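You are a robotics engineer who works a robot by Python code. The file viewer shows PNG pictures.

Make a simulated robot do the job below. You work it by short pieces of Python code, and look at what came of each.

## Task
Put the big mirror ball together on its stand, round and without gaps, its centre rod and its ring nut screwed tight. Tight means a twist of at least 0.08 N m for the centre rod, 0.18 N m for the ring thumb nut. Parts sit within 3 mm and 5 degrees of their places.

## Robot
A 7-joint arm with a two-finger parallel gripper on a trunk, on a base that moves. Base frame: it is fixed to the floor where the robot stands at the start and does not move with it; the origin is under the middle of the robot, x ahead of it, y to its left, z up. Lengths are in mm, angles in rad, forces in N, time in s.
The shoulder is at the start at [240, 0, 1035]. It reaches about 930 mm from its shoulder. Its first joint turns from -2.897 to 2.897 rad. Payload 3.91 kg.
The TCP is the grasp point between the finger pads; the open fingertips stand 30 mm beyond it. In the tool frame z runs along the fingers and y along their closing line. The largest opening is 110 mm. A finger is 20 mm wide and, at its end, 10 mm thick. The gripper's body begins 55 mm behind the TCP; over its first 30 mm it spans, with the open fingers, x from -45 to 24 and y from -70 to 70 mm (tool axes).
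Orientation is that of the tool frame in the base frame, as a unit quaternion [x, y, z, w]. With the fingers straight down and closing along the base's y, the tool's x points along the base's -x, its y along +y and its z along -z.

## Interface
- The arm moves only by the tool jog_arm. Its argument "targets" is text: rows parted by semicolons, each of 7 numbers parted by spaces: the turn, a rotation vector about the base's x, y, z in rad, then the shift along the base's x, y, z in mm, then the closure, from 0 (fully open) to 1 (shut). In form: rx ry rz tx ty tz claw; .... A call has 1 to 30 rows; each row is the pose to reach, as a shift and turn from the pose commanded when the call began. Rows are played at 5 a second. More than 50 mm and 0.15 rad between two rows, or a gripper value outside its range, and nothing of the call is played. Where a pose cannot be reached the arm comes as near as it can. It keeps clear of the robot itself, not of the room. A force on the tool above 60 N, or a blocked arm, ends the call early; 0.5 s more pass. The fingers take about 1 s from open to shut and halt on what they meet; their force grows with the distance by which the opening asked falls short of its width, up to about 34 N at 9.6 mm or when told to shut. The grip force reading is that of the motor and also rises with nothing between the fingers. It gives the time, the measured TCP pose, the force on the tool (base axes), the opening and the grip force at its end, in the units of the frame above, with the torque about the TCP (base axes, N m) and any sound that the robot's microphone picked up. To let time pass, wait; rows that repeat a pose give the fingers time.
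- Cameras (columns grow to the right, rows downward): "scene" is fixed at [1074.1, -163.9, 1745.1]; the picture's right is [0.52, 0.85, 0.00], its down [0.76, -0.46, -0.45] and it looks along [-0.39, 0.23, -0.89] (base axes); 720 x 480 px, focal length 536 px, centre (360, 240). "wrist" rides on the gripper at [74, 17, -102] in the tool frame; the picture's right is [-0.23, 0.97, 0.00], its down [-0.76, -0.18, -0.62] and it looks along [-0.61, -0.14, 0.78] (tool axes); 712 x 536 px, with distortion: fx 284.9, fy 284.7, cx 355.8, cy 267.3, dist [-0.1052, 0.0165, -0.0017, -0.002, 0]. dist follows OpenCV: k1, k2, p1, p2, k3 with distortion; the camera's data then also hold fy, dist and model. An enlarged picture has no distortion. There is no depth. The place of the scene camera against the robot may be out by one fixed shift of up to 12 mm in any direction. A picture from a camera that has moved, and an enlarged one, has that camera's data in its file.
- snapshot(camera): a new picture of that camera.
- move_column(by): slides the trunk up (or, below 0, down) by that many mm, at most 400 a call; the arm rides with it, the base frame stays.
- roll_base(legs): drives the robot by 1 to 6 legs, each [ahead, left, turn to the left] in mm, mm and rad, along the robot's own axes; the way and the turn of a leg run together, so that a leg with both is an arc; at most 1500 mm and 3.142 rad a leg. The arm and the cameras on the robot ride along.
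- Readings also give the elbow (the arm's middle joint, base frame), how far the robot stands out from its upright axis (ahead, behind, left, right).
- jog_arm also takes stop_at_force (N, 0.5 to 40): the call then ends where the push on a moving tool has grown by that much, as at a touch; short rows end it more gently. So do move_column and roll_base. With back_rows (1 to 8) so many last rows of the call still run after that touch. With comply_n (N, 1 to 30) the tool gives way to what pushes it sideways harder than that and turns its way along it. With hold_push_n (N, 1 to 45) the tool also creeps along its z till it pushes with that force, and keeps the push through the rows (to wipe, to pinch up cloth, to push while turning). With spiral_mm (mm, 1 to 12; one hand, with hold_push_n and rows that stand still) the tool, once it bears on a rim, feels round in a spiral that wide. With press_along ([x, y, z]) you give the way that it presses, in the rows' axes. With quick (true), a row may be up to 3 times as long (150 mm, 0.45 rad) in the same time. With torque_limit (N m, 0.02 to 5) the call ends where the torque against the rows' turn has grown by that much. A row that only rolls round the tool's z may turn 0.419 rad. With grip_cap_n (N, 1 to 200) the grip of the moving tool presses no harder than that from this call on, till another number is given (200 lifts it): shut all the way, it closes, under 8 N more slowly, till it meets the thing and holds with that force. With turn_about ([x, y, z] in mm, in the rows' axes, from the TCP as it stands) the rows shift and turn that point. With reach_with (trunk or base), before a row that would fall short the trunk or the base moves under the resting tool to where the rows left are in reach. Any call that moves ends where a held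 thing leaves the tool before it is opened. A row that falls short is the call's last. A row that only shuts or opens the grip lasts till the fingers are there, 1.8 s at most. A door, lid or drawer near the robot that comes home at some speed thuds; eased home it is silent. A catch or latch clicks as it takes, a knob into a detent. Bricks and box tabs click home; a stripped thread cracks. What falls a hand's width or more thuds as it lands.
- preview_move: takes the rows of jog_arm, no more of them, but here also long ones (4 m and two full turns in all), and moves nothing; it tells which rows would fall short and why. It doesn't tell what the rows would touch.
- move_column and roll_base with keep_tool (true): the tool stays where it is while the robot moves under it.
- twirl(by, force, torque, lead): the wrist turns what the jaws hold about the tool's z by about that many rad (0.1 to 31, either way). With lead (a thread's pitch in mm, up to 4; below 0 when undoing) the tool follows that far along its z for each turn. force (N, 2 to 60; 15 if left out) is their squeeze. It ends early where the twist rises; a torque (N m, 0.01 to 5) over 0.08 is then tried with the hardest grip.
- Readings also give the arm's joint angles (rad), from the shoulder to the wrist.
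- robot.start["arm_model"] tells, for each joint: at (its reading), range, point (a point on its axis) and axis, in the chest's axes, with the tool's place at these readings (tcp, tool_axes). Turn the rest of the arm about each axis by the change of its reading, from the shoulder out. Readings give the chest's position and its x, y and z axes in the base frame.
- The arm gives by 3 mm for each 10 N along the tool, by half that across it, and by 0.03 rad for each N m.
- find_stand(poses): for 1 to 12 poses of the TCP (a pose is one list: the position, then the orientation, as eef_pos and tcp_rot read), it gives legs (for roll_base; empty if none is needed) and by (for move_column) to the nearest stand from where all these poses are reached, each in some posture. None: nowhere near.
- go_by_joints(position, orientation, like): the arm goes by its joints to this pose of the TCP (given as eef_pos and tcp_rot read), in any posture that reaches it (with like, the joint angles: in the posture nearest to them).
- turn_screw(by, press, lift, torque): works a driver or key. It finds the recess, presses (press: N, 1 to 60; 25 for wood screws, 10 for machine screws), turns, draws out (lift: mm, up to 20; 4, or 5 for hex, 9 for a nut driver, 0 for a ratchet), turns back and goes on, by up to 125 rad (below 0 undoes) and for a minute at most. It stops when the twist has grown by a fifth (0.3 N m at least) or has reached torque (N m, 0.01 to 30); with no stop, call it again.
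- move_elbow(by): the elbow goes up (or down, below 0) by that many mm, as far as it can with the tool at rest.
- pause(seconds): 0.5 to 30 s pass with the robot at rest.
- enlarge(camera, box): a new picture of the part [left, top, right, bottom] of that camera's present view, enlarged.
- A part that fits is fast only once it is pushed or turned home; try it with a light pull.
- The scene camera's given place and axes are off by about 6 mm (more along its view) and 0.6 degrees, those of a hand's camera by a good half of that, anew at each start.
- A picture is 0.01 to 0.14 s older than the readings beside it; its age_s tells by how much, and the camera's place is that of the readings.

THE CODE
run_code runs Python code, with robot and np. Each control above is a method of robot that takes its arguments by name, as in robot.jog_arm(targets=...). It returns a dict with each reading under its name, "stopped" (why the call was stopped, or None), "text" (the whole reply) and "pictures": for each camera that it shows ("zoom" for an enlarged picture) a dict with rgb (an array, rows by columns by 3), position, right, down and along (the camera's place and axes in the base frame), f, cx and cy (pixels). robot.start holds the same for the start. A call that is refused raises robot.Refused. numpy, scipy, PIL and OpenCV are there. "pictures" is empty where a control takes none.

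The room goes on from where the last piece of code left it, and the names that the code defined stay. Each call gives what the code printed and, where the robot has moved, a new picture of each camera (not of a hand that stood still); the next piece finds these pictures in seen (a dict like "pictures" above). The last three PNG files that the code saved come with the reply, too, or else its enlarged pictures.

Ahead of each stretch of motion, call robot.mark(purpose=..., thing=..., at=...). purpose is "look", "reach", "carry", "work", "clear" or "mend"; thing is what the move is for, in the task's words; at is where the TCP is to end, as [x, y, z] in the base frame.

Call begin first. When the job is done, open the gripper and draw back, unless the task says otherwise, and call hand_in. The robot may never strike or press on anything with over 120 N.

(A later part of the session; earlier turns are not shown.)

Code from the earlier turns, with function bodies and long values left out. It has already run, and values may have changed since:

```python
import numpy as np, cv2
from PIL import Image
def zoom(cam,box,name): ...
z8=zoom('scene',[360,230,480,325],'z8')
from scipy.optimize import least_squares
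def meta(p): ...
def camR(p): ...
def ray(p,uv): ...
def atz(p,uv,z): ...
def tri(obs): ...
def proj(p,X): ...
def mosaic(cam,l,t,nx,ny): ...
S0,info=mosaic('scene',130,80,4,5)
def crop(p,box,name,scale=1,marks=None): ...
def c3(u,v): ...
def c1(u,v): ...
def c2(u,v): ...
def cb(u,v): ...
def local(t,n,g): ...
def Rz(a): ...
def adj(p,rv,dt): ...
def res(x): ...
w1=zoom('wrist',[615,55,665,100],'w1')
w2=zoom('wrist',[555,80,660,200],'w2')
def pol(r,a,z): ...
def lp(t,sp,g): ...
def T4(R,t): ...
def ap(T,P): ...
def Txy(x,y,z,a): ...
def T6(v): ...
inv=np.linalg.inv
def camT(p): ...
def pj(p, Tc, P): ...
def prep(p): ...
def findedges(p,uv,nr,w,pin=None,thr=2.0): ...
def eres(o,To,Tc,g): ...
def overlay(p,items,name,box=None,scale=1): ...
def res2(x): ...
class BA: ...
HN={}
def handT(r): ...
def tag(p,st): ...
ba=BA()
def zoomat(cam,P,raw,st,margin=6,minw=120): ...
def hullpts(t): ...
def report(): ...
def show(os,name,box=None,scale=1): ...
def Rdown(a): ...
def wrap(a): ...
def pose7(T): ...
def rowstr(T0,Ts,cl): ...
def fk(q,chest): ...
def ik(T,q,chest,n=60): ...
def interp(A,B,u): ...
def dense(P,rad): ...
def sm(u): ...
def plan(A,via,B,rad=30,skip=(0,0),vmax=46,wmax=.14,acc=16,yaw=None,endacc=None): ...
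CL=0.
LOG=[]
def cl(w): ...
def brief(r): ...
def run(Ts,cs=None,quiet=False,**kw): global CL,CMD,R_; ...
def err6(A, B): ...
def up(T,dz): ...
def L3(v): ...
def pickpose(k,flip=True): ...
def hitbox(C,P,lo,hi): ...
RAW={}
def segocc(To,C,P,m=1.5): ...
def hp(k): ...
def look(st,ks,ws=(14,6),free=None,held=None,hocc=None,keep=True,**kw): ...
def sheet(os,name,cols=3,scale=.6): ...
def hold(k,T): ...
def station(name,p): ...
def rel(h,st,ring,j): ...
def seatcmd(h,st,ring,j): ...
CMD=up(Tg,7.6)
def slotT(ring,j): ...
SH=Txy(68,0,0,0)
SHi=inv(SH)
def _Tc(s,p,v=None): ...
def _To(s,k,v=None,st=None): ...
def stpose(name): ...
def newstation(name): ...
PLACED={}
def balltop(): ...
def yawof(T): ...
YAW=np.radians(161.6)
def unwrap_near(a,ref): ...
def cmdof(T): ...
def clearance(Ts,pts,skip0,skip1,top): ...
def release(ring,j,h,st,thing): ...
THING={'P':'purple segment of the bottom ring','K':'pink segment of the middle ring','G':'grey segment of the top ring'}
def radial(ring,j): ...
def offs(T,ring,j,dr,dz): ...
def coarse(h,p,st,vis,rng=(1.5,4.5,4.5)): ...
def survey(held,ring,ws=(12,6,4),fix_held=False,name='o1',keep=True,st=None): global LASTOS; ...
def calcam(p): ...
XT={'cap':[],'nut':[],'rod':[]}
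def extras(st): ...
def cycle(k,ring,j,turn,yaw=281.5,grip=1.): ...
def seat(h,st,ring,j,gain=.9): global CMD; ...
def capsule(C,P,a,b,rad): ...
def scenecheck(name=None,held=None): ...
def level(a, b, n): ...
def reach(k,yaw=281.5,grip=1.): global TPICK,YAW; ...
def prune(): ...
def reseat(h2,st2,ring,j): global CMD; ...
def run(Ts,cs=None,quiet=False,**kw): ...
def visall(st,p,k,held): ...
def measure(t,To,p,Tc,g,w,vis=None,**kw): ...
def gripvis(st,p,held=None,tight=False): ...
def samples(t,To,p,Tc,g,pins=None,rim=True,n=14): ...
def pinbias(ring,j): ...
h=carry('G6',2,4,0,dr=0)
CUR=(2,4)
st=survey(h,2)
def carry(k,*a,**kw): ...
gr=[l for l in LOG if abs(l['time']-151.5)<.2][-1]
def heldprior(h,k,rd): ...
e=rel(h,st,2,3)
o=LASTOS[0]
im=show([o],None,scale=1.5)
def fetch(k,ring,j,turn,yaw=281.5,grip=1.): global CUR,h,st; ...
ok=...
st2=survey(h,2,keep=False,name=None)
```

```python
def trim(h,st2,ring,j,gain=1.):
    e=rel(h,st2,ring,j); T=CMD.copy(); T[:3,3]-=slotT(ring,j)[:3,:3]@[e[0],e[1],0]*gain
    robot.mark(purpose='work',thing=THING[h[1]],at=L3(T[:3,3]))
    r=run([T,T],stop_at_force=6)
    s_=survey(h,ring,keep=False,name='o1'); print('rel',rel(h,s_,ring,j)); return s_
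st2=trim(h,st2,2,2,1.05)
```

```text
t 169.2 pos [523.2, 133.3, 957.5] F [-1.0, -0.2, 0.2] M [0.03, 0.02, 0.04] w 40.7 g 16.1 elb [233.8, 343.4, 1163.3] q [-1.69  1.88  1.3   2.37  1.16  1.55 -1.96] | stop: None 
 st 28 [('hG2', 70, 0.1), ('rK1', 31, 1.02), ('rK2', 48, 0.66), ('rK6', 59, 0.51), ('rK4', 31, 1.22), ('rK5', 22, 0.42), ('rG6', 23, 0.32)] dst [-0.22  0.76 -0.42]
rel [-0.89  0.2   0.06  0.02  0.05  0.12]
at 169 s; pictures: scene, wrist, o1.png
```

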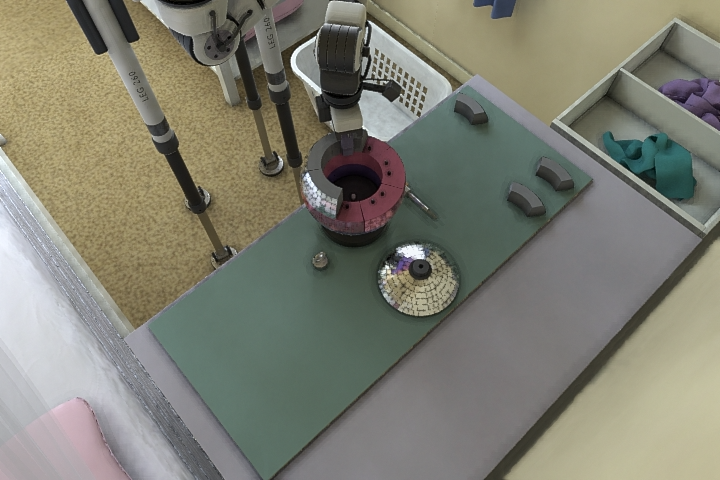

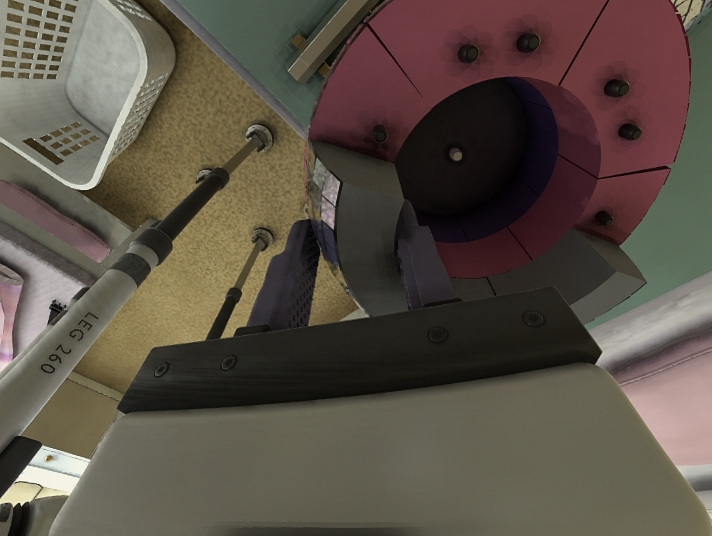

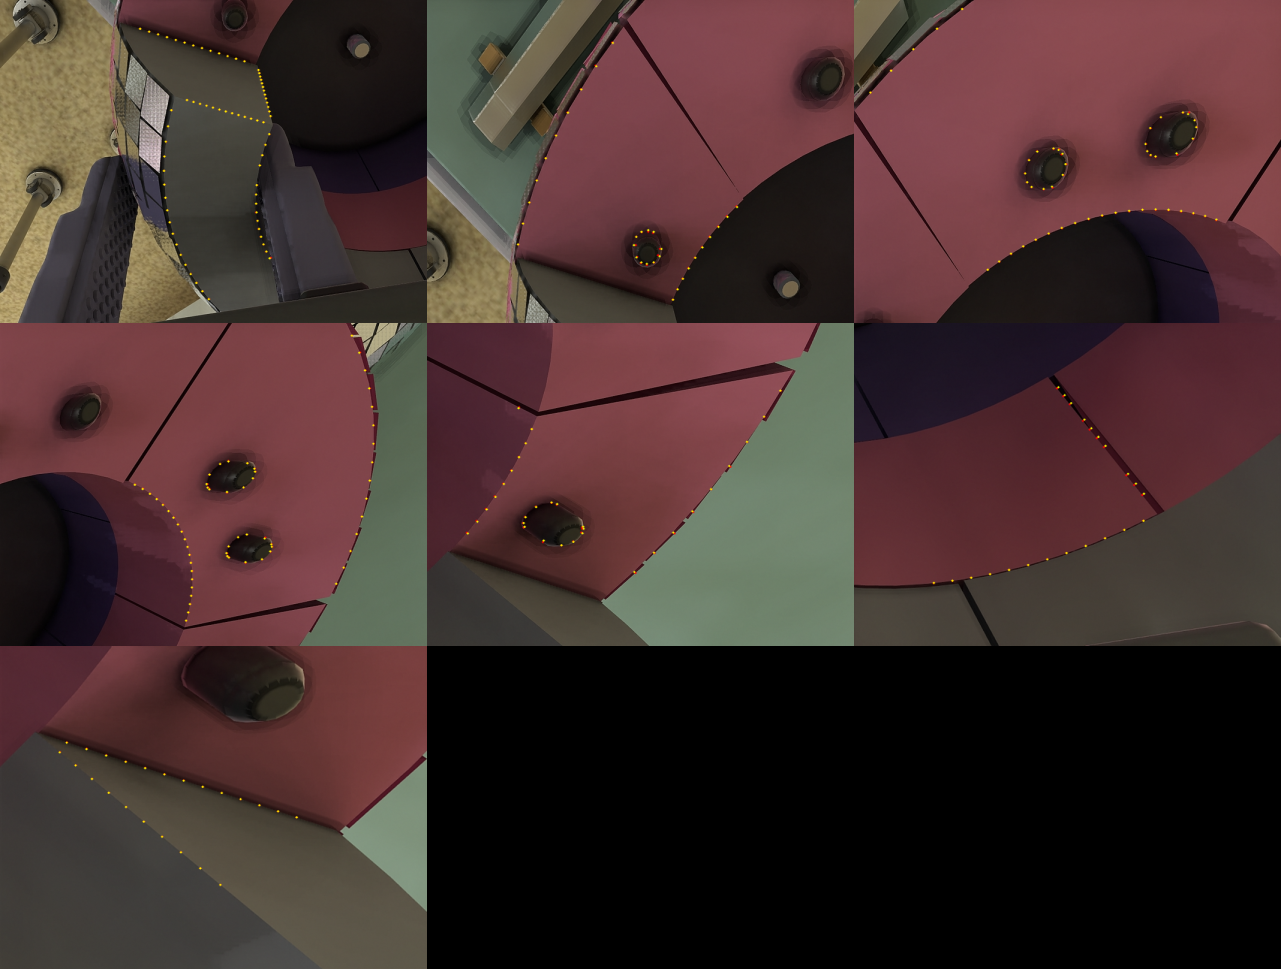

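```python
def verify():
    s_=survey(h,CUR[0],keep=False,name=None); e=rel(h,s_,*CUR); print(' seated rel',e); return s_,e
prune(); ok=cycle('G1',2,1,0)
if ok:
    st2,e=verify()
    T=cmdof(pickpose('G3')); a=up(CMD,70); m=T4(T[:3,:3],[(a[0,3]+T[0,3])/2,(a[1,3]+T[1,3])/2,1000])
    print(robot.preview_move(targets=rowstr(CMD,[a,m,up(T,100),up(T,60),T],[CL]*5))['text'])
```

```text
t 175.2 pos [488.9, 485.2, 802.3] F [-0.1, 0.1, 0.0] M [0.02, 0.02, 0.0] w 41.0 g 16.2 elb [154.2, 348.2, 1022.0] q [-1.91  1.51  1.61  1.62  1.63  1.54  0.08] | stop: None 
 rows 16 grip err [ 0.17 -0.85 -0.86 -0.01  0.11 -0.17]
 scene: [('rK1', 33, 0.56, [-0.3, -0.3, 0.4], -0.5), ('rK2', 64, 0.26, [-0.3, 0.6, -0.1], -0.3), ('rK6', 64, 0.31, [0.2, 0.1, -0.1], 0.7), ('rK4', 30, 0.8, [0.7, 0.1, -0.3], -0.4), ('rG6', 79, 0.5, [0.1, -0.0, 0.0], 0.2), ('rG5', 40, 0.16, [0.0, 0.1, -0.0], -0.3), ('rG2', 52, 0.22, [-0.5, -0.1, -0.1], 0.1)]
 rows 15 clearance 18.2
t 178.7 pos [576.6, 188.6, 971.2] F [0.1, -0.4, -0.4] M [0.01, 0.01, -0.03] w 40.7 g 16.1 elb [250.0, 344.3, 1157.1] q [-1.64  1.87  1.35  2.13  1.2   1.59 -0.74] | stop: None 
 st 29 [('hG1', 73, 0.07), ('rK2', 35, 0.51), ('rK6', 47, 0.63), ('rK4', 26, 0.85), ('rK5', 27, 0.21), ('rG6', 87, 0.31)] dst [-0.05 -0.18 -0.43]
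 prior [ 0.15 -0.1   0.86] held [-0.14  0.85  0.06] [0.07 0.21 0.38] rel [ 5.98  0.22 14.19 -0.05  0.95  0.08]
t 180.9 pos [579.7, 183.4, 958.5] F [0.1, 0.0, 0.2] M [-0.01, -0.05, 0.0] w 40.4 g 15.5 elb [255.6, 344.0, 1156.4] q [-1.62  1.87  1.39  2.15  1.24  1.57 -0.76] | stop: stopped in row 7: the force on the tool changed by as much as was asked; the commanded pose now lies on the row's line, as far along as the tool got 
 seat: hand err [ 0.55 -0.04  0.61  0.32 -0.08 -0.15]
G1 seated
 st 30 [('hG1', 72, 0.09), ('rK2', 29, 1.24), ('rK6', 48, 0.43), ('rK4', 26, 0.8), ('rK5', 27, 0.22), ('rG6', 69, 0.21)] dst [-0.36  0.35 -0.21]
 seated rel [ 0.1  -0.4   0.28  0.04 -0.17  0.07]
would fall short: row 3 (row 3: the arm is stretched; short by 5.0 mm and 0.0 rad; another posture of the arm reaches the last pose; with reach_with the robot looks for a place from which the rows are in reach)
at 181 s; pictures: scene, wrist, o2.png, o1.png
```

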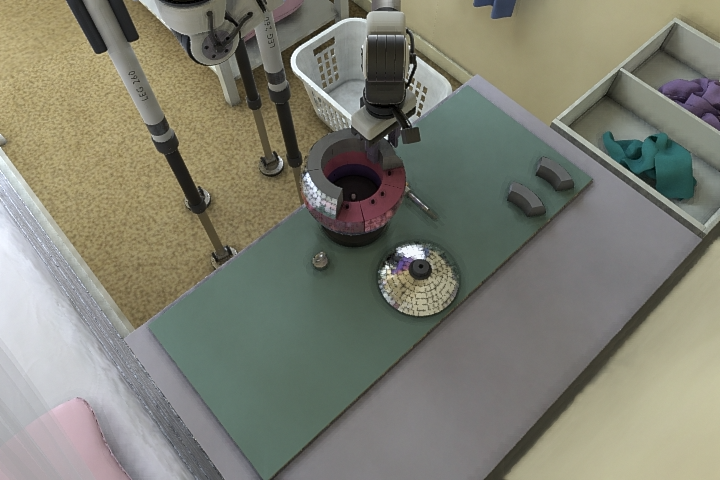

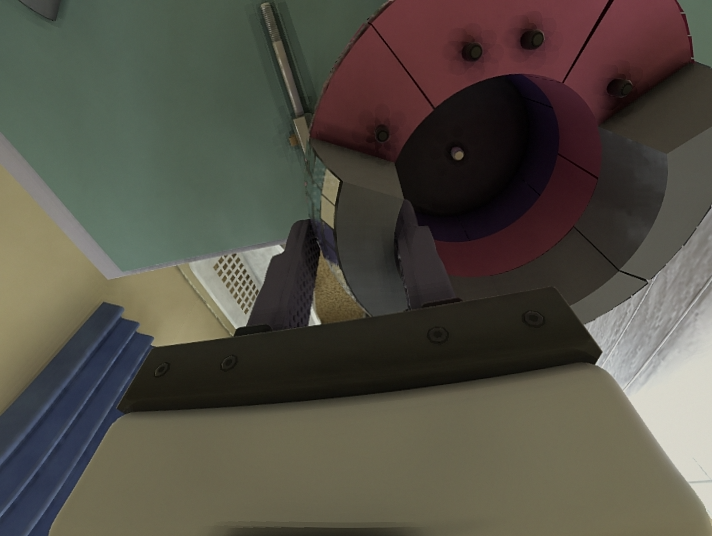

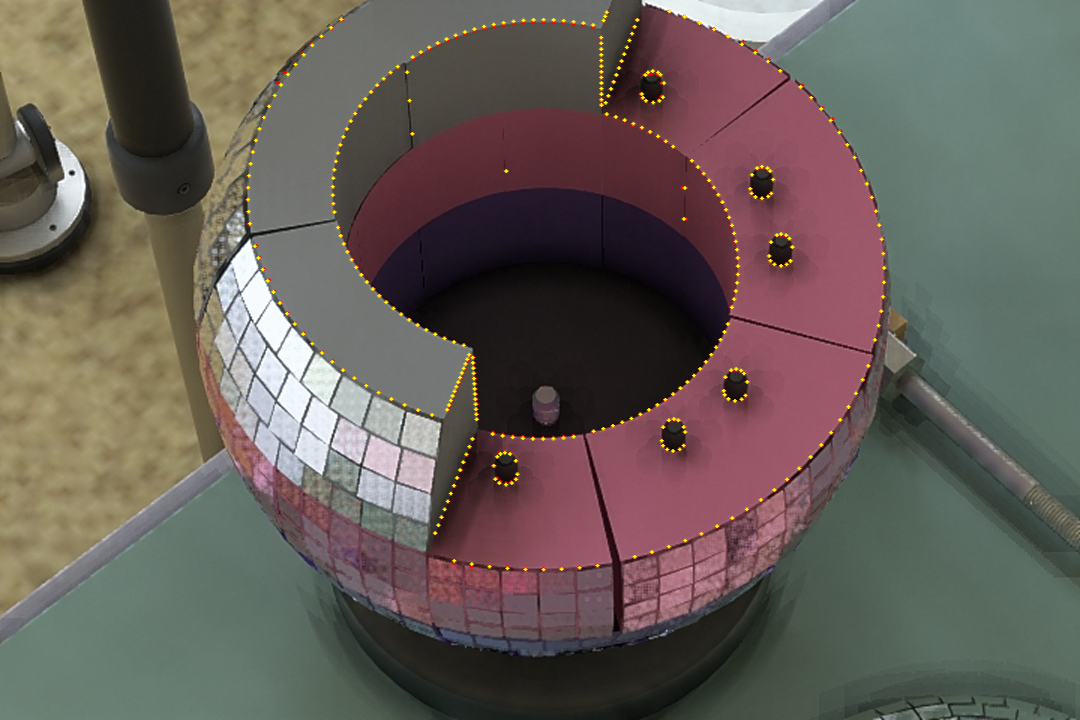

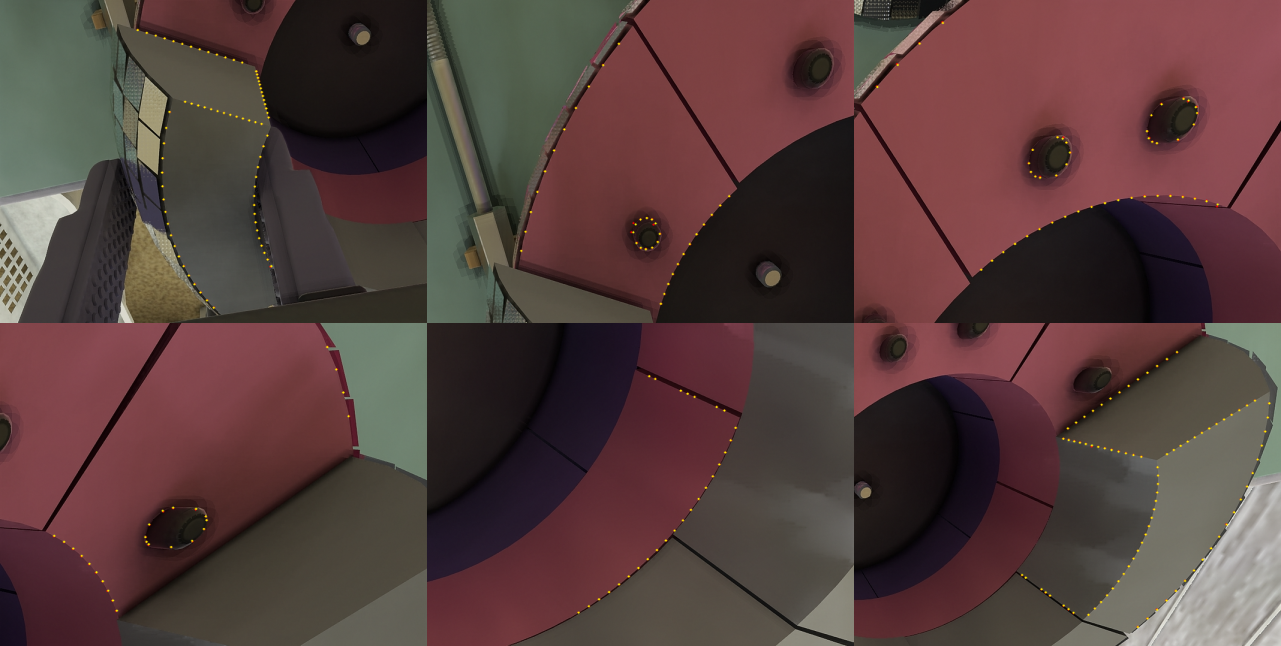

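```python
prune(); ok=cycle('G4',2,0,-60)
if ok: st2,e=verify()
```

```text
t 186.1 pos [746.4, 444.0, 802.9] F [0.7, 0.6, -0.1] M [0.05, 0.04, 0.02] w 40.8 g 16.0 elb [407.6, 322.4, 1040.2] q [-1.19  1.57  1.69  0.94  1.51  1.47  0.04] | stop: None 
 rows 15 grip err [-0.36  1.67 -0.26  0.34  0.04  0.09]
 scene: [('rK2', 30, 0.87, [-0.3, 0.6, -0.1], -0.4), ('rK6', 64, 0.11, [0.3, -0.0, -0.1], 0.7), ('rK4', 30, 0.11, [0.4, 0.0, -0.1], -0.5), ('rG6', 77, 0.46, [-0.0, -0.1, -0.0], -0.1), ('rG5', 40, 0.15, [0.1, 0.1, -0.0], -0.3), ('rG2', 28, 0.41, [-0.7, -0.0, -0.1], 0.1), ('rG1', 71, 0.16, [-0.0, -0.5, -0.0], 0.2)]
 rows 15 clearance 18.4
t 189.4 pos [653.7, 165.0, 970.5] F [0.5, -0.5, -0.3] M [-0.02, 0.05, -0.01] w 40.7 g 15.3 elb [337.3, 339.8, 1133.2] q [-1.39  1.8   1.38  1.94  1.29  1.66  0.25] | stop: None 
 st 31 [('hG4', 73, 0.08), ('rK1', 21, 0.78), ('rK6', 34, 0.44), ('rK4', 22, 0.41), ('rK3', 11, 0.52), ('rG6', 71, 0.22), ('rG5', 38, 0.22)] dst [ 0.53 -0.27  0.43]
 prior [0.15 0.02 0.31] held [ 0.    0.85 -0.37] [ 0.   -0.09  0.57] rel [ 6.47  0.51 12.32 -0.01  0.77 -0.35]
t 191.2 pos [649.9, 158.5, 957.8] F [-0.8, 0.8, 5.2] M [-0.02, -0.07, -0.04] w 40.7 g 15.5 elb [338.4, 338.2, 1130.0] q [-1.4   1.79  1.4   1.99  1.31  1.63  0.22] | stop: None 
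 seat: hand err [ 0.38 -1.59  0.1  -0.02 -0.11  0.05]
G4 seated
 st 32 [('hG4', 73, 0.11), ('rK6', 30, 0.96), ('rK4', 21, 0.47), ('rG6', 60, 0.15), ('rG5', 32, 0.2)] dst [ 0.32  0.25 -1.02]
 seated rel [-0.93 -0.68  0.32  0.08 -0.01  0.  ]
at 191 s; pictures: scene, wrist, o2.png, o1.png
```

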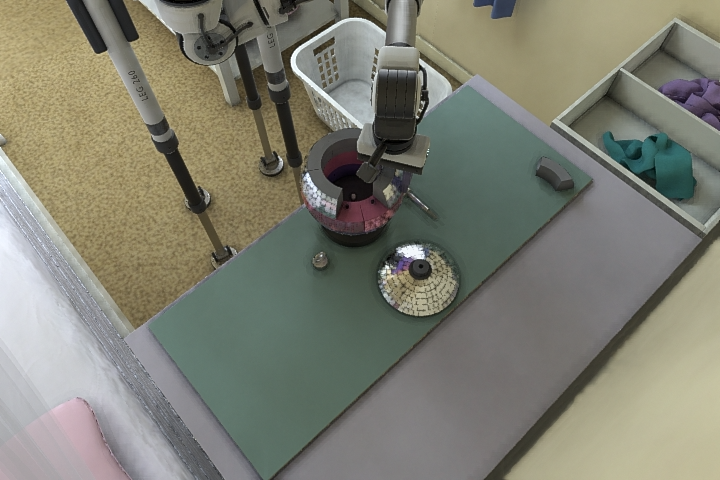

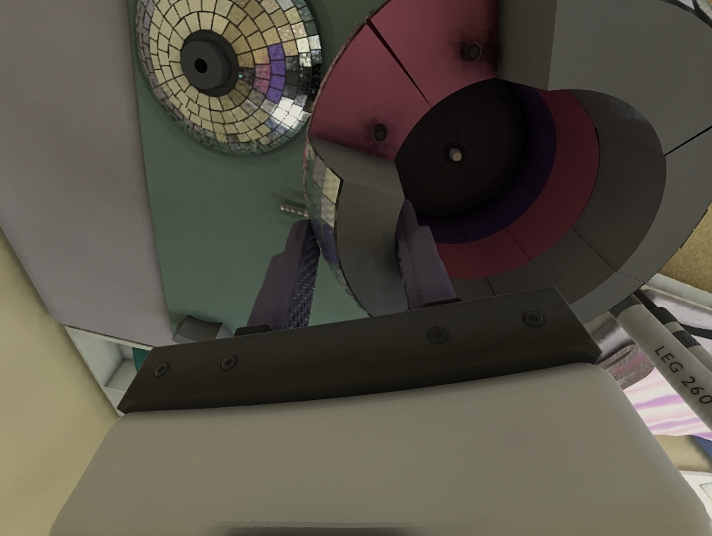

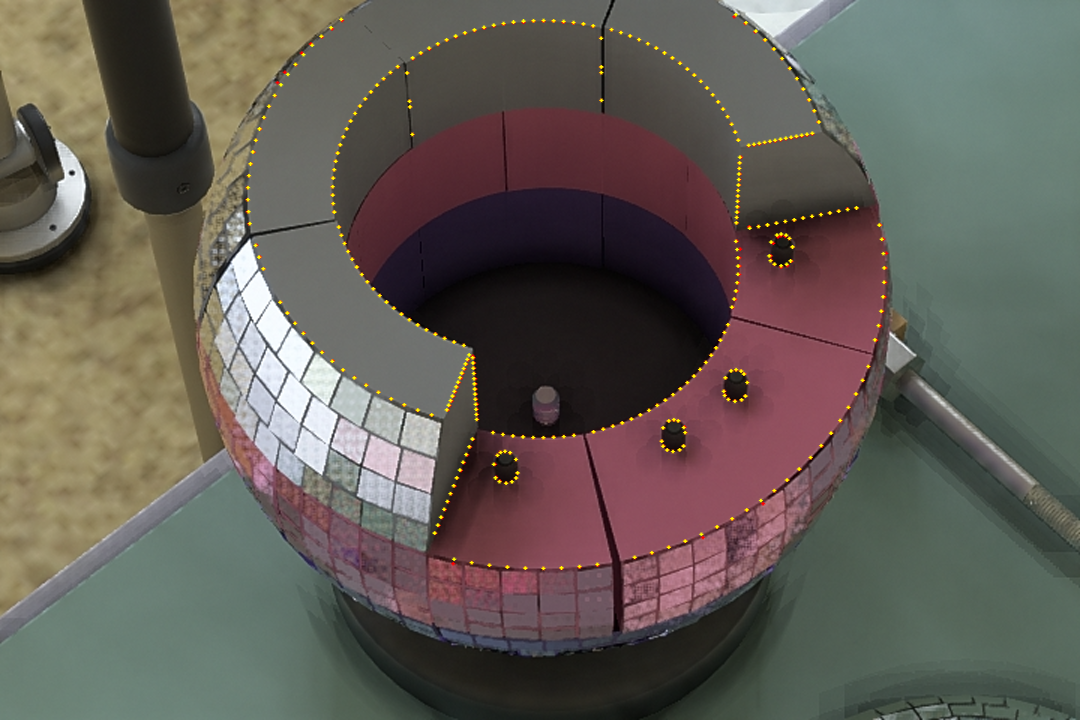

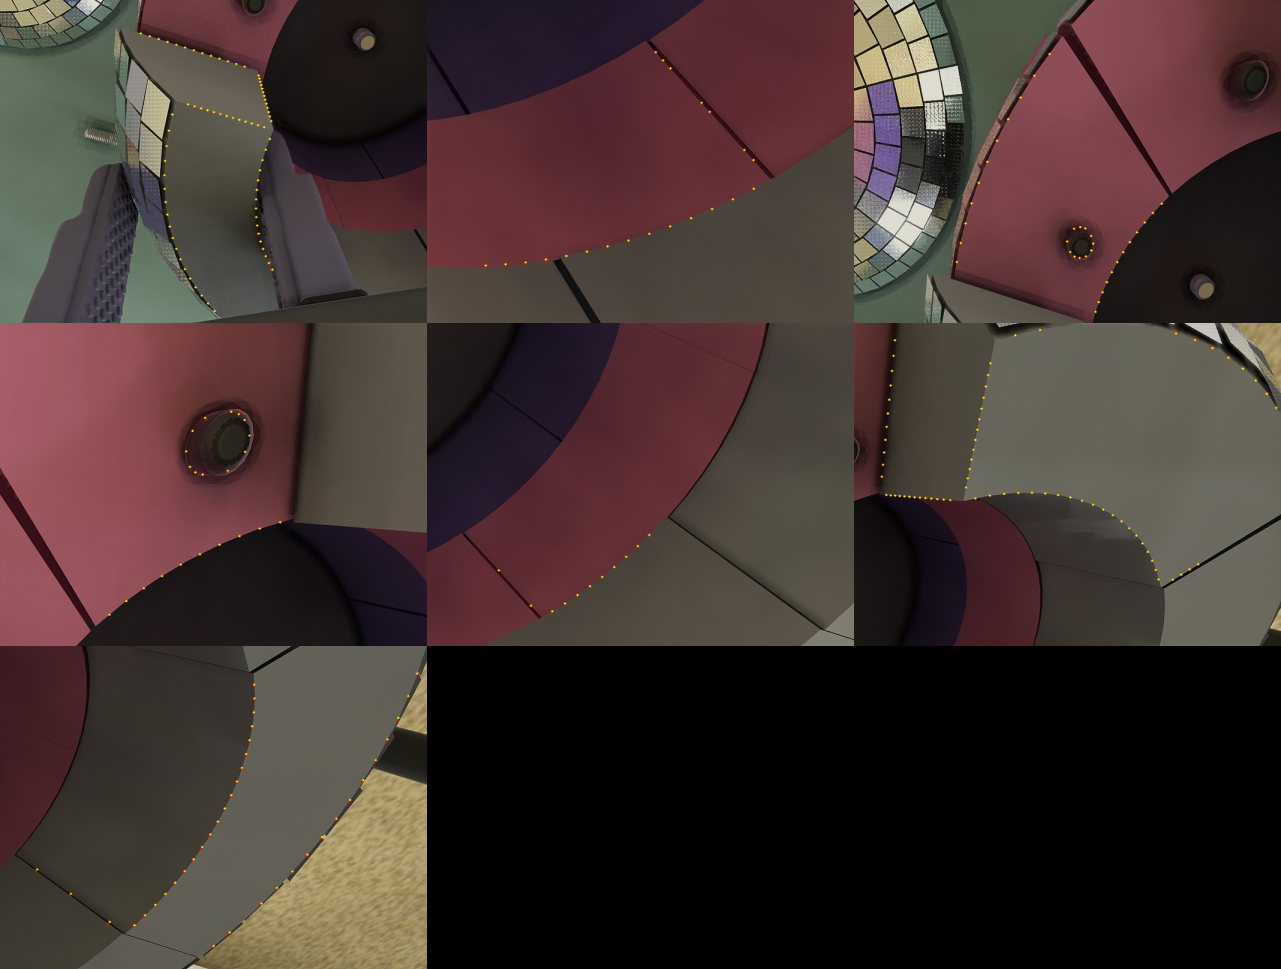

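```python
def pv(Ts,cs=None):
    Ts=Ts if len(Ts)<=30 else [Ts[i] for i in np.unique(np.linspace(0,len(Ts)-1,30).round().astype(int))]
    t=robot.preview_move(targets=rowstr(CMD,Ts,[CL]*len(Ts)))['text']; print(' preview:',t); return t.startswith('every row')
prune(); k='G3'; TPICK=pickpose(k); T=cmdof(TPICK); y1=unwrap_near(yawof(T),np.radians(281.5))
a=CMD[:3,3].copy(); a[2]=balltop()+52; b=T[:3,3].copy(); b[2]=872
Ts=plan(CMD,[a,level(a,b,110),b],T,rad=[(22,50),(60,60),(45,24)],skip=(46,52),yaw=y1-YAW,endacc=9)
if pv(Ts):
    release(*CUR,h,st,THING['G'])
    robot.mark(purpose='reach',thing=THING['G'],at=L3(TPICK[:3,3]))
    r=run(Ts+[T],list(np.interp(np.arange(len(Ts)),[3,len(Ts)-6],[CL,cl(64)]))+[1.]); YAW=y1; gr=LOG[-1]; print(err6(handT(r),TPICK)); scenecheck('o2')
    if not r['stopped'] and 36<r['gripper_width']<47:
        h=hold(k,TPICK); m0=heldprior(h,k,gr); CUR=(2,5)
        Tp=slotT(2,5)@inv(HN[h]); H=offs(cmdof(Tp),2,5,8,13); y1=unwrap_near(yawof(H),YAW-np.radians(120))
        b=offs(H,2,5,7,0)[:3,3]; b[2]=Tp[2,3]+64; a=CMD[:3,3].copy(); a[2]+=60
        Ts=plan(CMD,[a,level(b,a,190),b],H,rad=[(35,50),(60,60),(40,16)],skip=(30,55),yaw=y1-YAW,endacc=9)
        if pv(Ts):
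            robot.mark(purpose='carry',thing=THING['G'],at=L3(Tp[:3,3]))
            r=run(Ts); YAW=y1; st=survey(h,2); e=rel(h,st,2,5); print(' prior',m0[3:],'held',np.degrees(ba.v[h][:3]),ba.v[h][3:],'rel',e); extras(st)
```

```text
preview: every row is in reach
t 197.9 pos [727.4, 532.4, 802.9] F [0.7, -0.8, -0.4] M [0.04, -0.01, 0.0] w 40.5 g 16.3 elb [482.9, 267.5, 1024.0] q [-0.92  1.52  1.64  0.18  1.51  1.52  0.54] | stop: None 
[-0.16 -2.98 -0.26  0.1   0.13 -0.04]
 scene: [('rK6', 31, 0.78, [0.3, -0.0, -0.0], 0.6), ('rK4', 31, 0.25, [0.3, 0.1, 0.1], -0.6), ('rG6', 75, 0.24, [-0.1, -0.0, 0.0], 0.1), ('rG5', 39, 0.75, [0.3, 0.0, 0.2], -0.3), ('rG2', 28, 0.41, [-0.7, 0.1, -0.1], 0.1), ('rG1', 32, 0.16, [-0.4, 0.1, -0.0], -0.2), ('rG4', 79, 0.22, [-1.1, -0.7, -0.0], -0.1)]
 preview: every row is in reach
t 202.6 pos [674.7, 83.4, 971.0] F [0.4, 0.3, -0.1] M [0.0, 0.01, 0.01] w 40.5 g 15.9 elb [395.9, 315.5, 1142.0] q [-1.21  1.82  1.39  1.96  1.27  1.64  1.11] | stop: None 
 st 33 [('hG3', 55, 0.08), ('rK1', 28, 0.91), ('rG6', 51, 0.15), ('rG5', 25, 0.26), ('rG2', 45, 0.13)] dst [ 0.28  0.55 -0.16]
 prior [ 0.15 -0.83  0.27] held [ 0.15  0.96 -0.92] [ 0.03 -1.52  0.25] rel [ 8.48 -1.4  13.65  0.03  0.89 -1.06]
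at 203 s; pictures: scene, wrist, o2.png, o1.png
```

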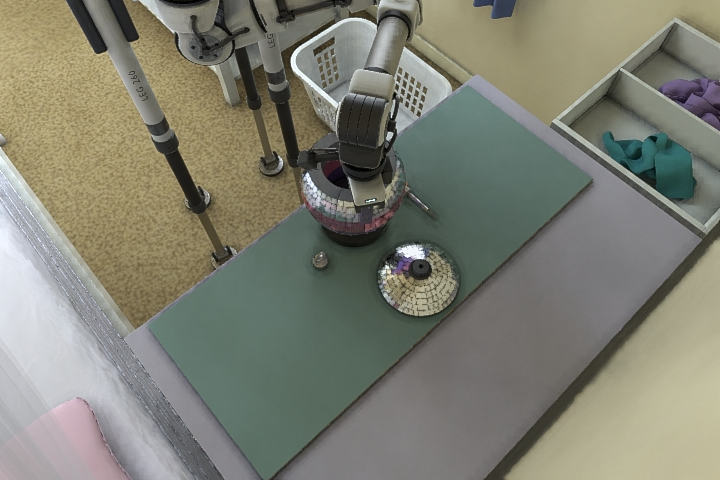

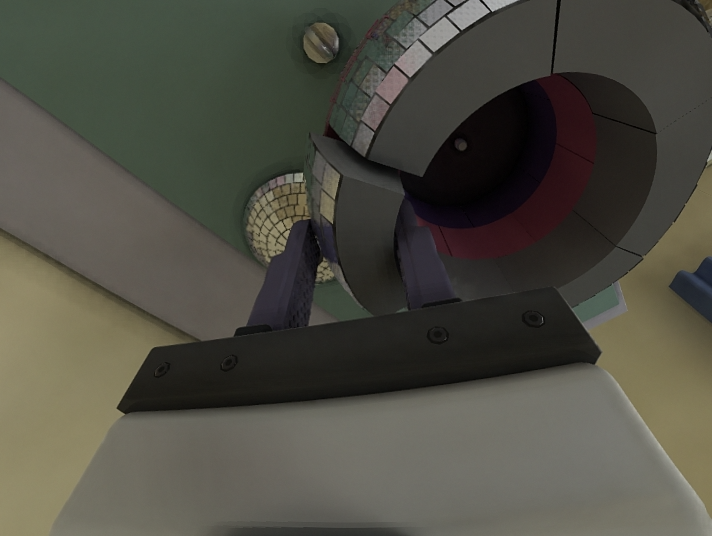

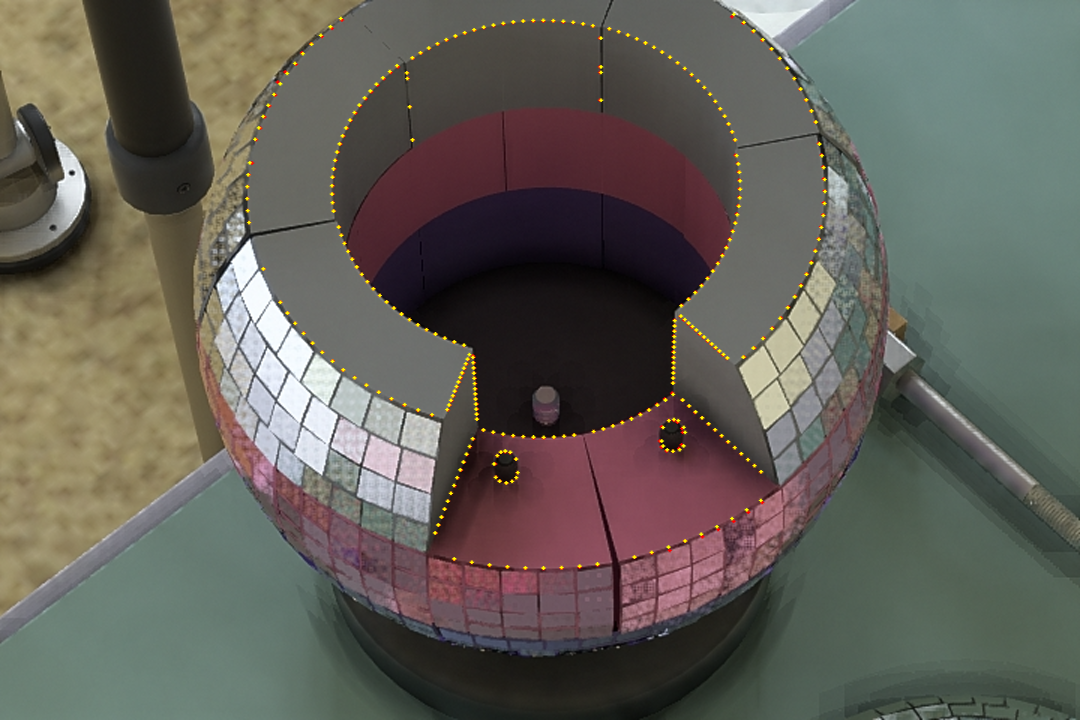

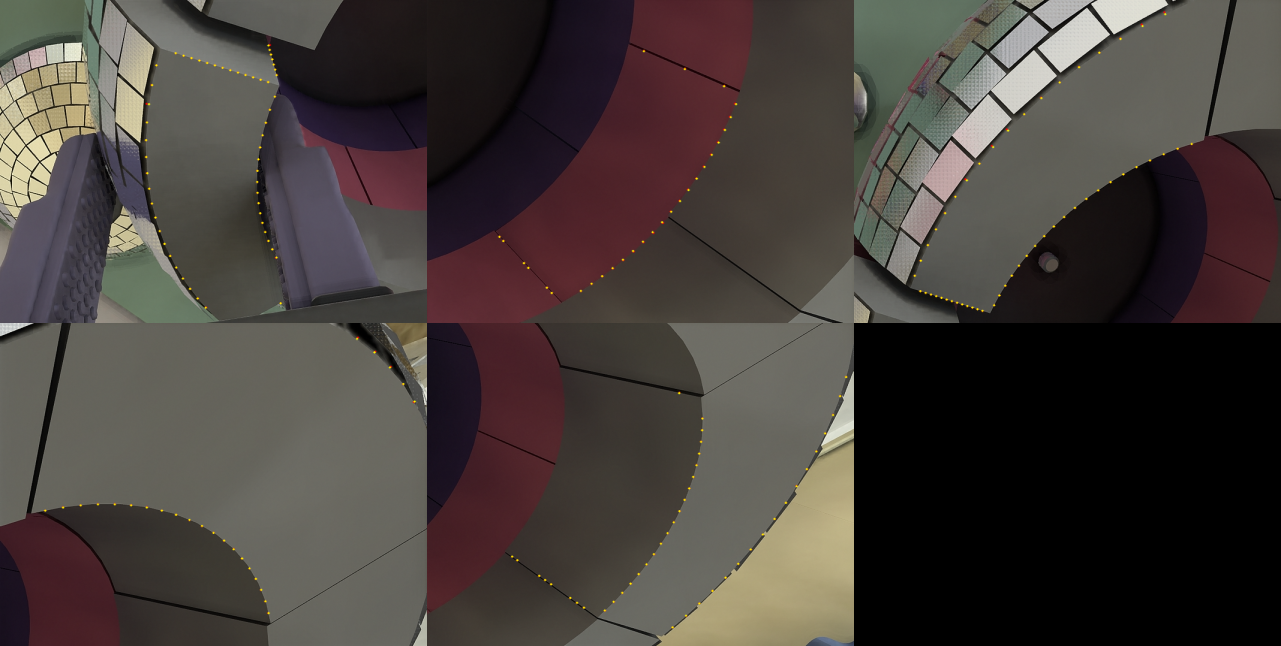

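```python
ok=seat(h,st,2,5); print(ok)
st2,e=verify()
print({k:[p['st'] for p in v] for k,v in XT.items()})
def gallery(ps,name,cols=3,scale=.6):
    ims=[cv2.resize(p['rgb'],(int(712*scale),int(539*scale)),interpolation=cv2.INTER_AREA) for p in ps]
    for im,p in zip(ims,ps): cv2.putText(im,p['st'],(5,20),0,.7,(255,255,0),2)
    while len(ims)%cols: ims.append(ims[0]*0)
    Image.fromarray(np.vstack([np.hstack(ims[i:i+cols]) for i in range(0,len(ims),cols)])).save(name+'.png')
gallery(XT['rod'],'o1'); gallery(XT['cap'],'o2'); gallery(XT['nut'],'o3')
```

```text
t 204.4 pos [665.1, 89.9, 956.8] F [0.1, 0.3, 5.9] M [0.02, -0.02, 0.02] w 40.5 g 15.5 elb [383.3, 320.1, 1134.2] q [-1.24  1.8   1.4   2.    1.3   1.61  1.09] | stop: None 
 seat: hand err [-0.48  1.4  -1.23  0.13 -0.07 -0.1 ]
True
 st 34 [('hG3', 35, 0.16), ('rK1', 28, 0.89), ('rG6', 37, 0.43), ('rG5', 20, 0.35), ('rG2', 34, 0.17)] dst [ 0.98 -0.63 -0.89]
 seated rel [-0.08  0.81 -0.01  0.06 -0.13  0.47]
{'cap': ['18', '25', '31'], 'nut': ['19', '20', '21', '23', '33'], 'rod': ['17']}
at 204 s; pictures: scene, wrist, o1.png, o2.png, o3.png
```

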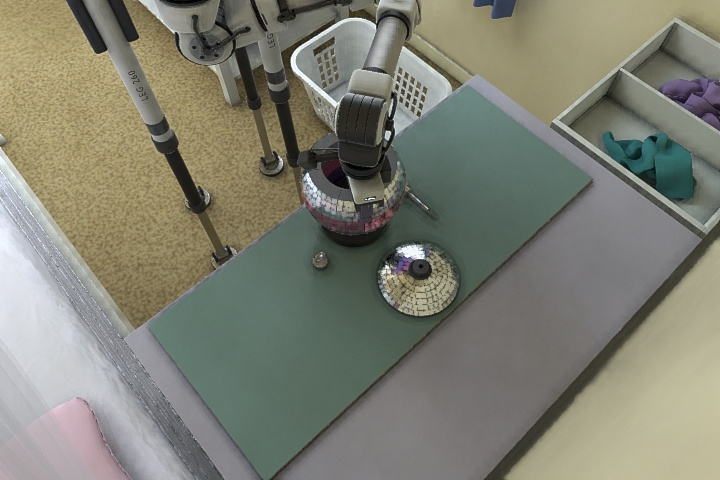

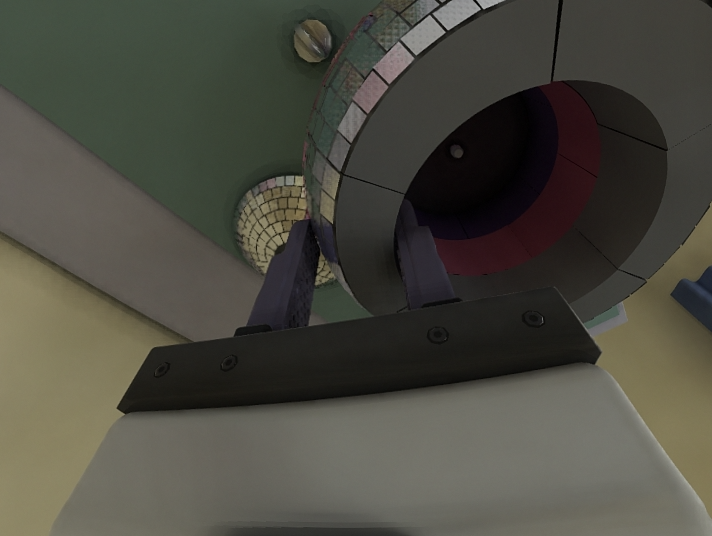

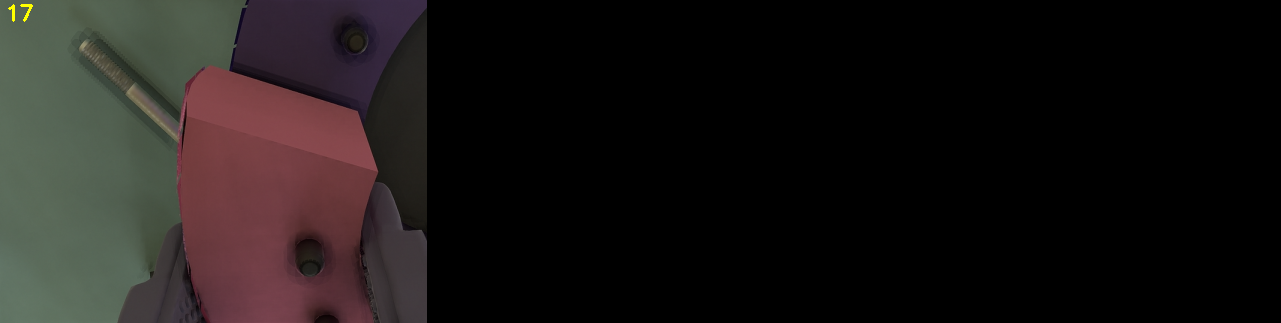

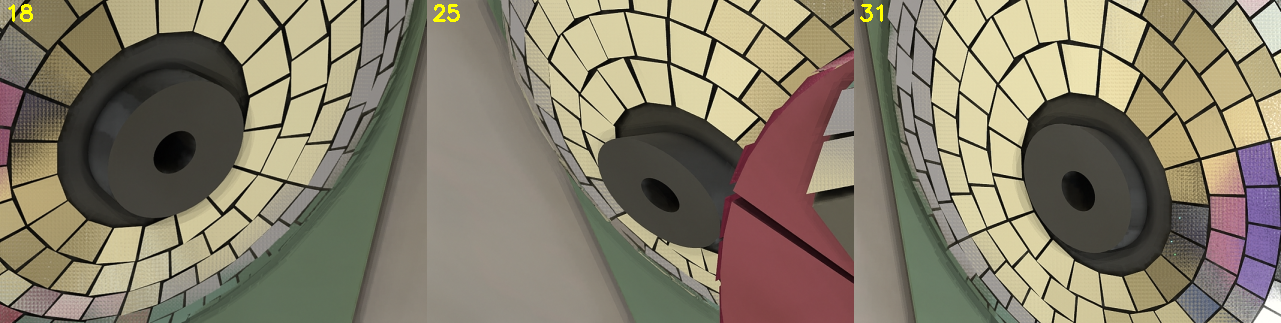

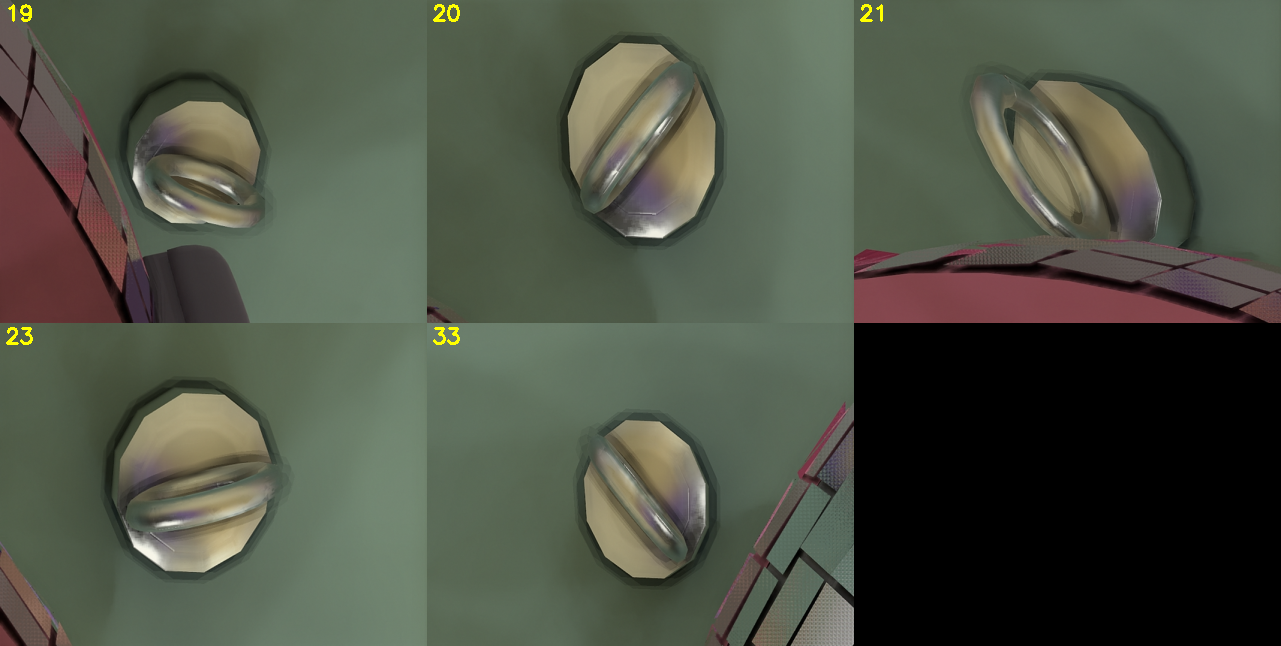

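```python
prune(); ba.solve(it=2); report()
Sc=calcam(S0); tag(w1,'0'); tag(w2,'0'); w1c=calcam(w1); w2c=calcam(w2)
def cr(u,v): return (1400+u/2,440+v/2)
for n_,a_,b_ in (('end top +y',cr(172,88),(459,135)),('end top -y',cr(133,118),(369,176)),('end side -y',cr(112,159),(266,193))):
    print(n_,tri([(Sc,a_),(w1c,b_)]))
print('tip',tri([(Sc,cr(874,773)),(w2c,(423,452)),(calcam(XT['rod'][0]),(83/.6,43/.6))]))
print('thread start',tri([(Sc,cr(770,681)),(w2c,(432,397)),(calcam(XT['rod'][0]),(131/.6,88/.6))]))
# cap hole
cs_=[calcam(p) for p in XT['cap']]
print('cap',tri([(cs_[0],(174/.6,152/.6)),(cs_[1],((660-427)/.6,195/.6)),(cs_[2],((1078-854)/.6,190/.6)),(calcam(tag(z8,'scene')),(365,183))]))
zt=tri([(Sc,cr(172,88)),(w1c,(459,135))])[0][2]
for uv in ((172,88),(133,118),(560,433),(517,463)): print(atz(Sc,cr(*uv),zt))
```

```text
{'ri': 55.913, 'hi': 0.518, 'ho': 0.518, 'h': 39.922, 'roPb': 78.397, 'roPt': 97.54, 'roKb': 96.197, 'roKt': 97.081, 'roGb': 96.001, 'roGt': 78.935, 'rp': 67.958, 'ap': 0.175, 'hp': 7.521, 'pr': 3.167, 'pt': 2.409, 'pc': 2.586, 'rB': 79.346, 'rs': 3.193, 'hs': 11.702}
M [-0.2  -0.06 -0.01] [ 1.44 -2.01 -1.24] sd [0.04 0.05 0.05] [0.18 1.13 1.4 ]
S [ 0.42 -0.67 -0.53] [11.07  4.14 -6.64] sd [0.04 0.05 0.06] [0.97 1.1  1.85]
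ZM [768.13] [1.8] B [593.98 110.42 843.04] 11.636227470455742 [0.13 0.12 1.79 0.  ]
end top +y (array([510.47, 218.8 , 793.23]), [0.04071127982728625, 0.0407112798271348])
end top -y (array([512.55, 209.25, 793.24]), [0.024049754498226734, 0.024049754498154562])
end side -y (array([513.13, 204.54, 784.3 ]), [0.2320687462634595, 0.23206874626336776])
tip (array([691.1 , 249.88, 787.25]), [0.27278512687273204, 0.20580693242031256, 0.41696448396092994])
thread start (array([666.08, 244.92, 786.26]), [0.3261032336431876, 0.37656964220212835, 0.2612088784058786])
cap (array([779.89, 148.76, 827.91]), [0.29949244833983224, 0.07994955751184199, 0.3341891105557563, 0.25859329557399247])
[510.5  218.76 793.23]
[512.53 209.28 793.23]
[608.31 238.82 793.23]
[609.68 228.97 793.23]
at 204 s; pictures: none, as the robot has not moved
```

```python
def undist(st,scale=2.):
    p=RAW[st]; K=np.array([[p['f'],0,p['cx']-.5],[0,p['fy'],p['cy']-.5],[0,0,1]]); f=p['f']*scale; W,H=int(900*scale),int(680*scale)
    K2=np.array([[f,0,W/2-.5],[0,f,H/2-.5],[0,0,1]]); m=cv2.initUndistortRectifyMap(K,np.array(p['dist']),None,K2,(W,H),cv2.CV_32FC1)
    q={k:p[k] for k in ('position','right','down','along')}; q.update(rgb=cv2.remap(p['rgb'],*m,cv2.INTER_CUBIC),f=f,cx=W/2,cy=H/2); return tag(q,st)
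# rod frame: z along the rod from the hex end, x toward a flat
RD=dict(af=17.,Lh=100.,L=183.3,r=4.)
def rodsamples(To,Tc,d,smin=3,smax=200):
    C=ap(inv(To),Tc[:3,3]); out=[]   # kind, angle, s
    for i in range(6):
        a=np.pi/6+i*np.pi/3; v=pol(d['af']/np.sqrt(3),a,0)
        f=[(C-v)[:2]@pol(1,a+s*np.pi/6,0)[:2]/np.linalg.norm((C-v)[:2]) for s in (-1,1)]
        if max(f)>.2 and not(0<min(f)<.2): out+=[[0,a,s] for s in np.linspace(4,96,20) if smin<=s<=smax]
        n_=pol(1,i*np.pi/3,0)
        if (C-n_*d['af']/2)[:2]@n_[:2]/np.linalg.norm(C[:2])>.25:
            for k_,s in ((2,0),(3,100)):
                if smin-4<=s<=smax: out+=[[k_,i*np.pi/3,u] for u in (-.6,-.2,.2,.6)]
    a0=np.arctan2(C[1],C[0]); da=np.arccos(d['r']/np.linalg.norm(C[:2]))
    for s_ in (-1,1): out+=[[1,a0+s_*da,s] for s in np.linspace(108,155,14) if smin<=s<=smax]
    return np.array(out)
def rodpts(sp,d,eps=0):
    k,a,s=sp.T; P=np.zeros((len(sp),3))
    m=k==0; P[m]=pol(d['af']/np.sqrt(3)-.1,a[m],s[m]+eps)
    m=k==1; P[m]=pol(d['r'],a[m],s[m]+eps)
    m=k>=2; P[m]=pol(d['af']/2,a[m],np.where(k[m]==2,0,d['Lh']))+pol((s[m]+eps)*d['af']/np.sqrt(3)/2,a[m]+np.pi/2,0)
    return P
def rodmeasure(To,p,d,w,vis=None,**kw):
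    Tc=ba.Tc(p); sp=rodsamples(To,Tc,d,**kw); P=ap(To,rodpts(sp,d)); uv=pj(p,Tc,P); t=pj(p,Tc,ap(To,rodpts(sp,d,1e-2)))-uv; t/=np.linalg.norm(t,axis=1)[:,None]
    nr=np.stack([t[:,1],-t[:,0]],1); q,ok=findedges(p,uv,nr,w)
    if vis is not None: ok&=vis(P)
    return dict(p=p,sp=sp[ok],nr=nr[ok],q=q[ok])
def rodres(To,o,d): return ((pj(o['p'],ba.Tc(o['p']),ap(To,rodpts(o['sp'],d)))-o['q'])*o['nr']).sum(1)
def rodfit(T0,views,ws=(6,4,3),geom=False,sig=(.05,.05,.2,3,3,3),**kw):
    x=np.zeros(9); f=lambda x:(T0@T6(x[:6]),dict(RD,af=RD['af']+x[6],Lh=RD['Lh']+x[7],r=RD['r']+x[8]))
    for w in ws:
        To,d=f(x); os=[rodmeasure(To,p,d,w,vis,**kw) for p,vis in views]
        def rs(x):
            To,d=f(x); return np.concatenate([rodres(To,o,d) for o in os]+[x[:6]/np.array(sig)*.5,x[6:]/(1 if geom else .001)])
        x=least_squares(rs,x,loss='cauchy',f_scale=.6,x_scale=[.01]*3+[1]*6).x
    To,d=f(x); print(' rod fit',[(len(o['q']),round(float(np.median(abs(rodres(To,o,d)))),2)) for o in os if len(o['q'])],np.degrees(x[:3]),x[3:])
    return To,d,os
def rodshow(To,d,o,name=None,box=None,scale=1): return overlay(o['p'],[(o['q'],(255,0,0)),(pj(o['p'],ba.Tc(o['p']),ap(To,rodpts(o['sp'],d))),(255,255,0))],name,box,scale)
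a=np.radians(11.5); U=np.array([np.cos(a),np.sin(a),0]); Z=np.array([0,0,1.])
TR=T4(np.stack([Z,np.cross(U,Z),U],1),[511.5,214,784.7])
def basevis(p):
    C=ba.Tc(p)[:3,3]
    def vis(P):
        t=(843-C[2])/(P[:,2]-C[2]); X=C+(P-C)*t[:,None]; return np.linalg.norm(X[:,:2]-ba.v['B'][:2],axis=1)>83
    return vis
def ballvis(p,held=None):
    C=ba.Tc(p)[:3,3]; c=np.r_[ba.v['B'][:2],ba.v['B'][2]+60]
    def vis(P):
        d=P-C; d/=np.linalg.norm(d,axis=1)[:,None]; return np.linalg.norm(np.cross(d,c-C),axis=1)>108
    return vis
views=[(S0,basevis(S0)),(w1,basevis(w1)),(w2,basevis(w2))]+[(p,ballvis(p)) for p in [XT['rod'][0]]+[undist(s_) for s_ in ('14','15','16','30','27')]]
TR,d,os=rodfit(TR,views,geom=True); print(d,TR)
rodshow(TR,d,os[0],'o1',(1400,440,1900,900),2)
for p,uv in ((S0,cr(874,773)),(w2,(423,452))): 
    o_,d_=ray(calcam(p),uv); A=np.stack([TR[:3,2],-d_],1); print('L',np.linalg.lstsq(A,o_-TR[:3,3],rcond=None)[0][0])
```

```text
rod fit [(73, 0.22), (26, 0.09), (23, 0.07), (14, 0.25), (18, 1.51), (38, 1.57), (32, 0.28), (26, 0.42), (43, 0.34)] [ 0.26 -0.09 -0.59] [-0.12  0.16 -0.29  0.67 -0.06 -0.18]
{'af': np.float64(17.667901386119173), 'Lh': np.float64(99.9370239933349), 'L': 183.3, 'r': np.float64(3.8224411509723555)} [[ -0.     0.2    0.98 511.25]
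 [  0.01  -0.98   0.2  213.79]
 [  1.     0.01  -0.   784.58]
 [  0.     0.     0.     1.  ]]
L 182.2779948822542
L 185.10622949463357
at 204 s; pictures: o1.png
```

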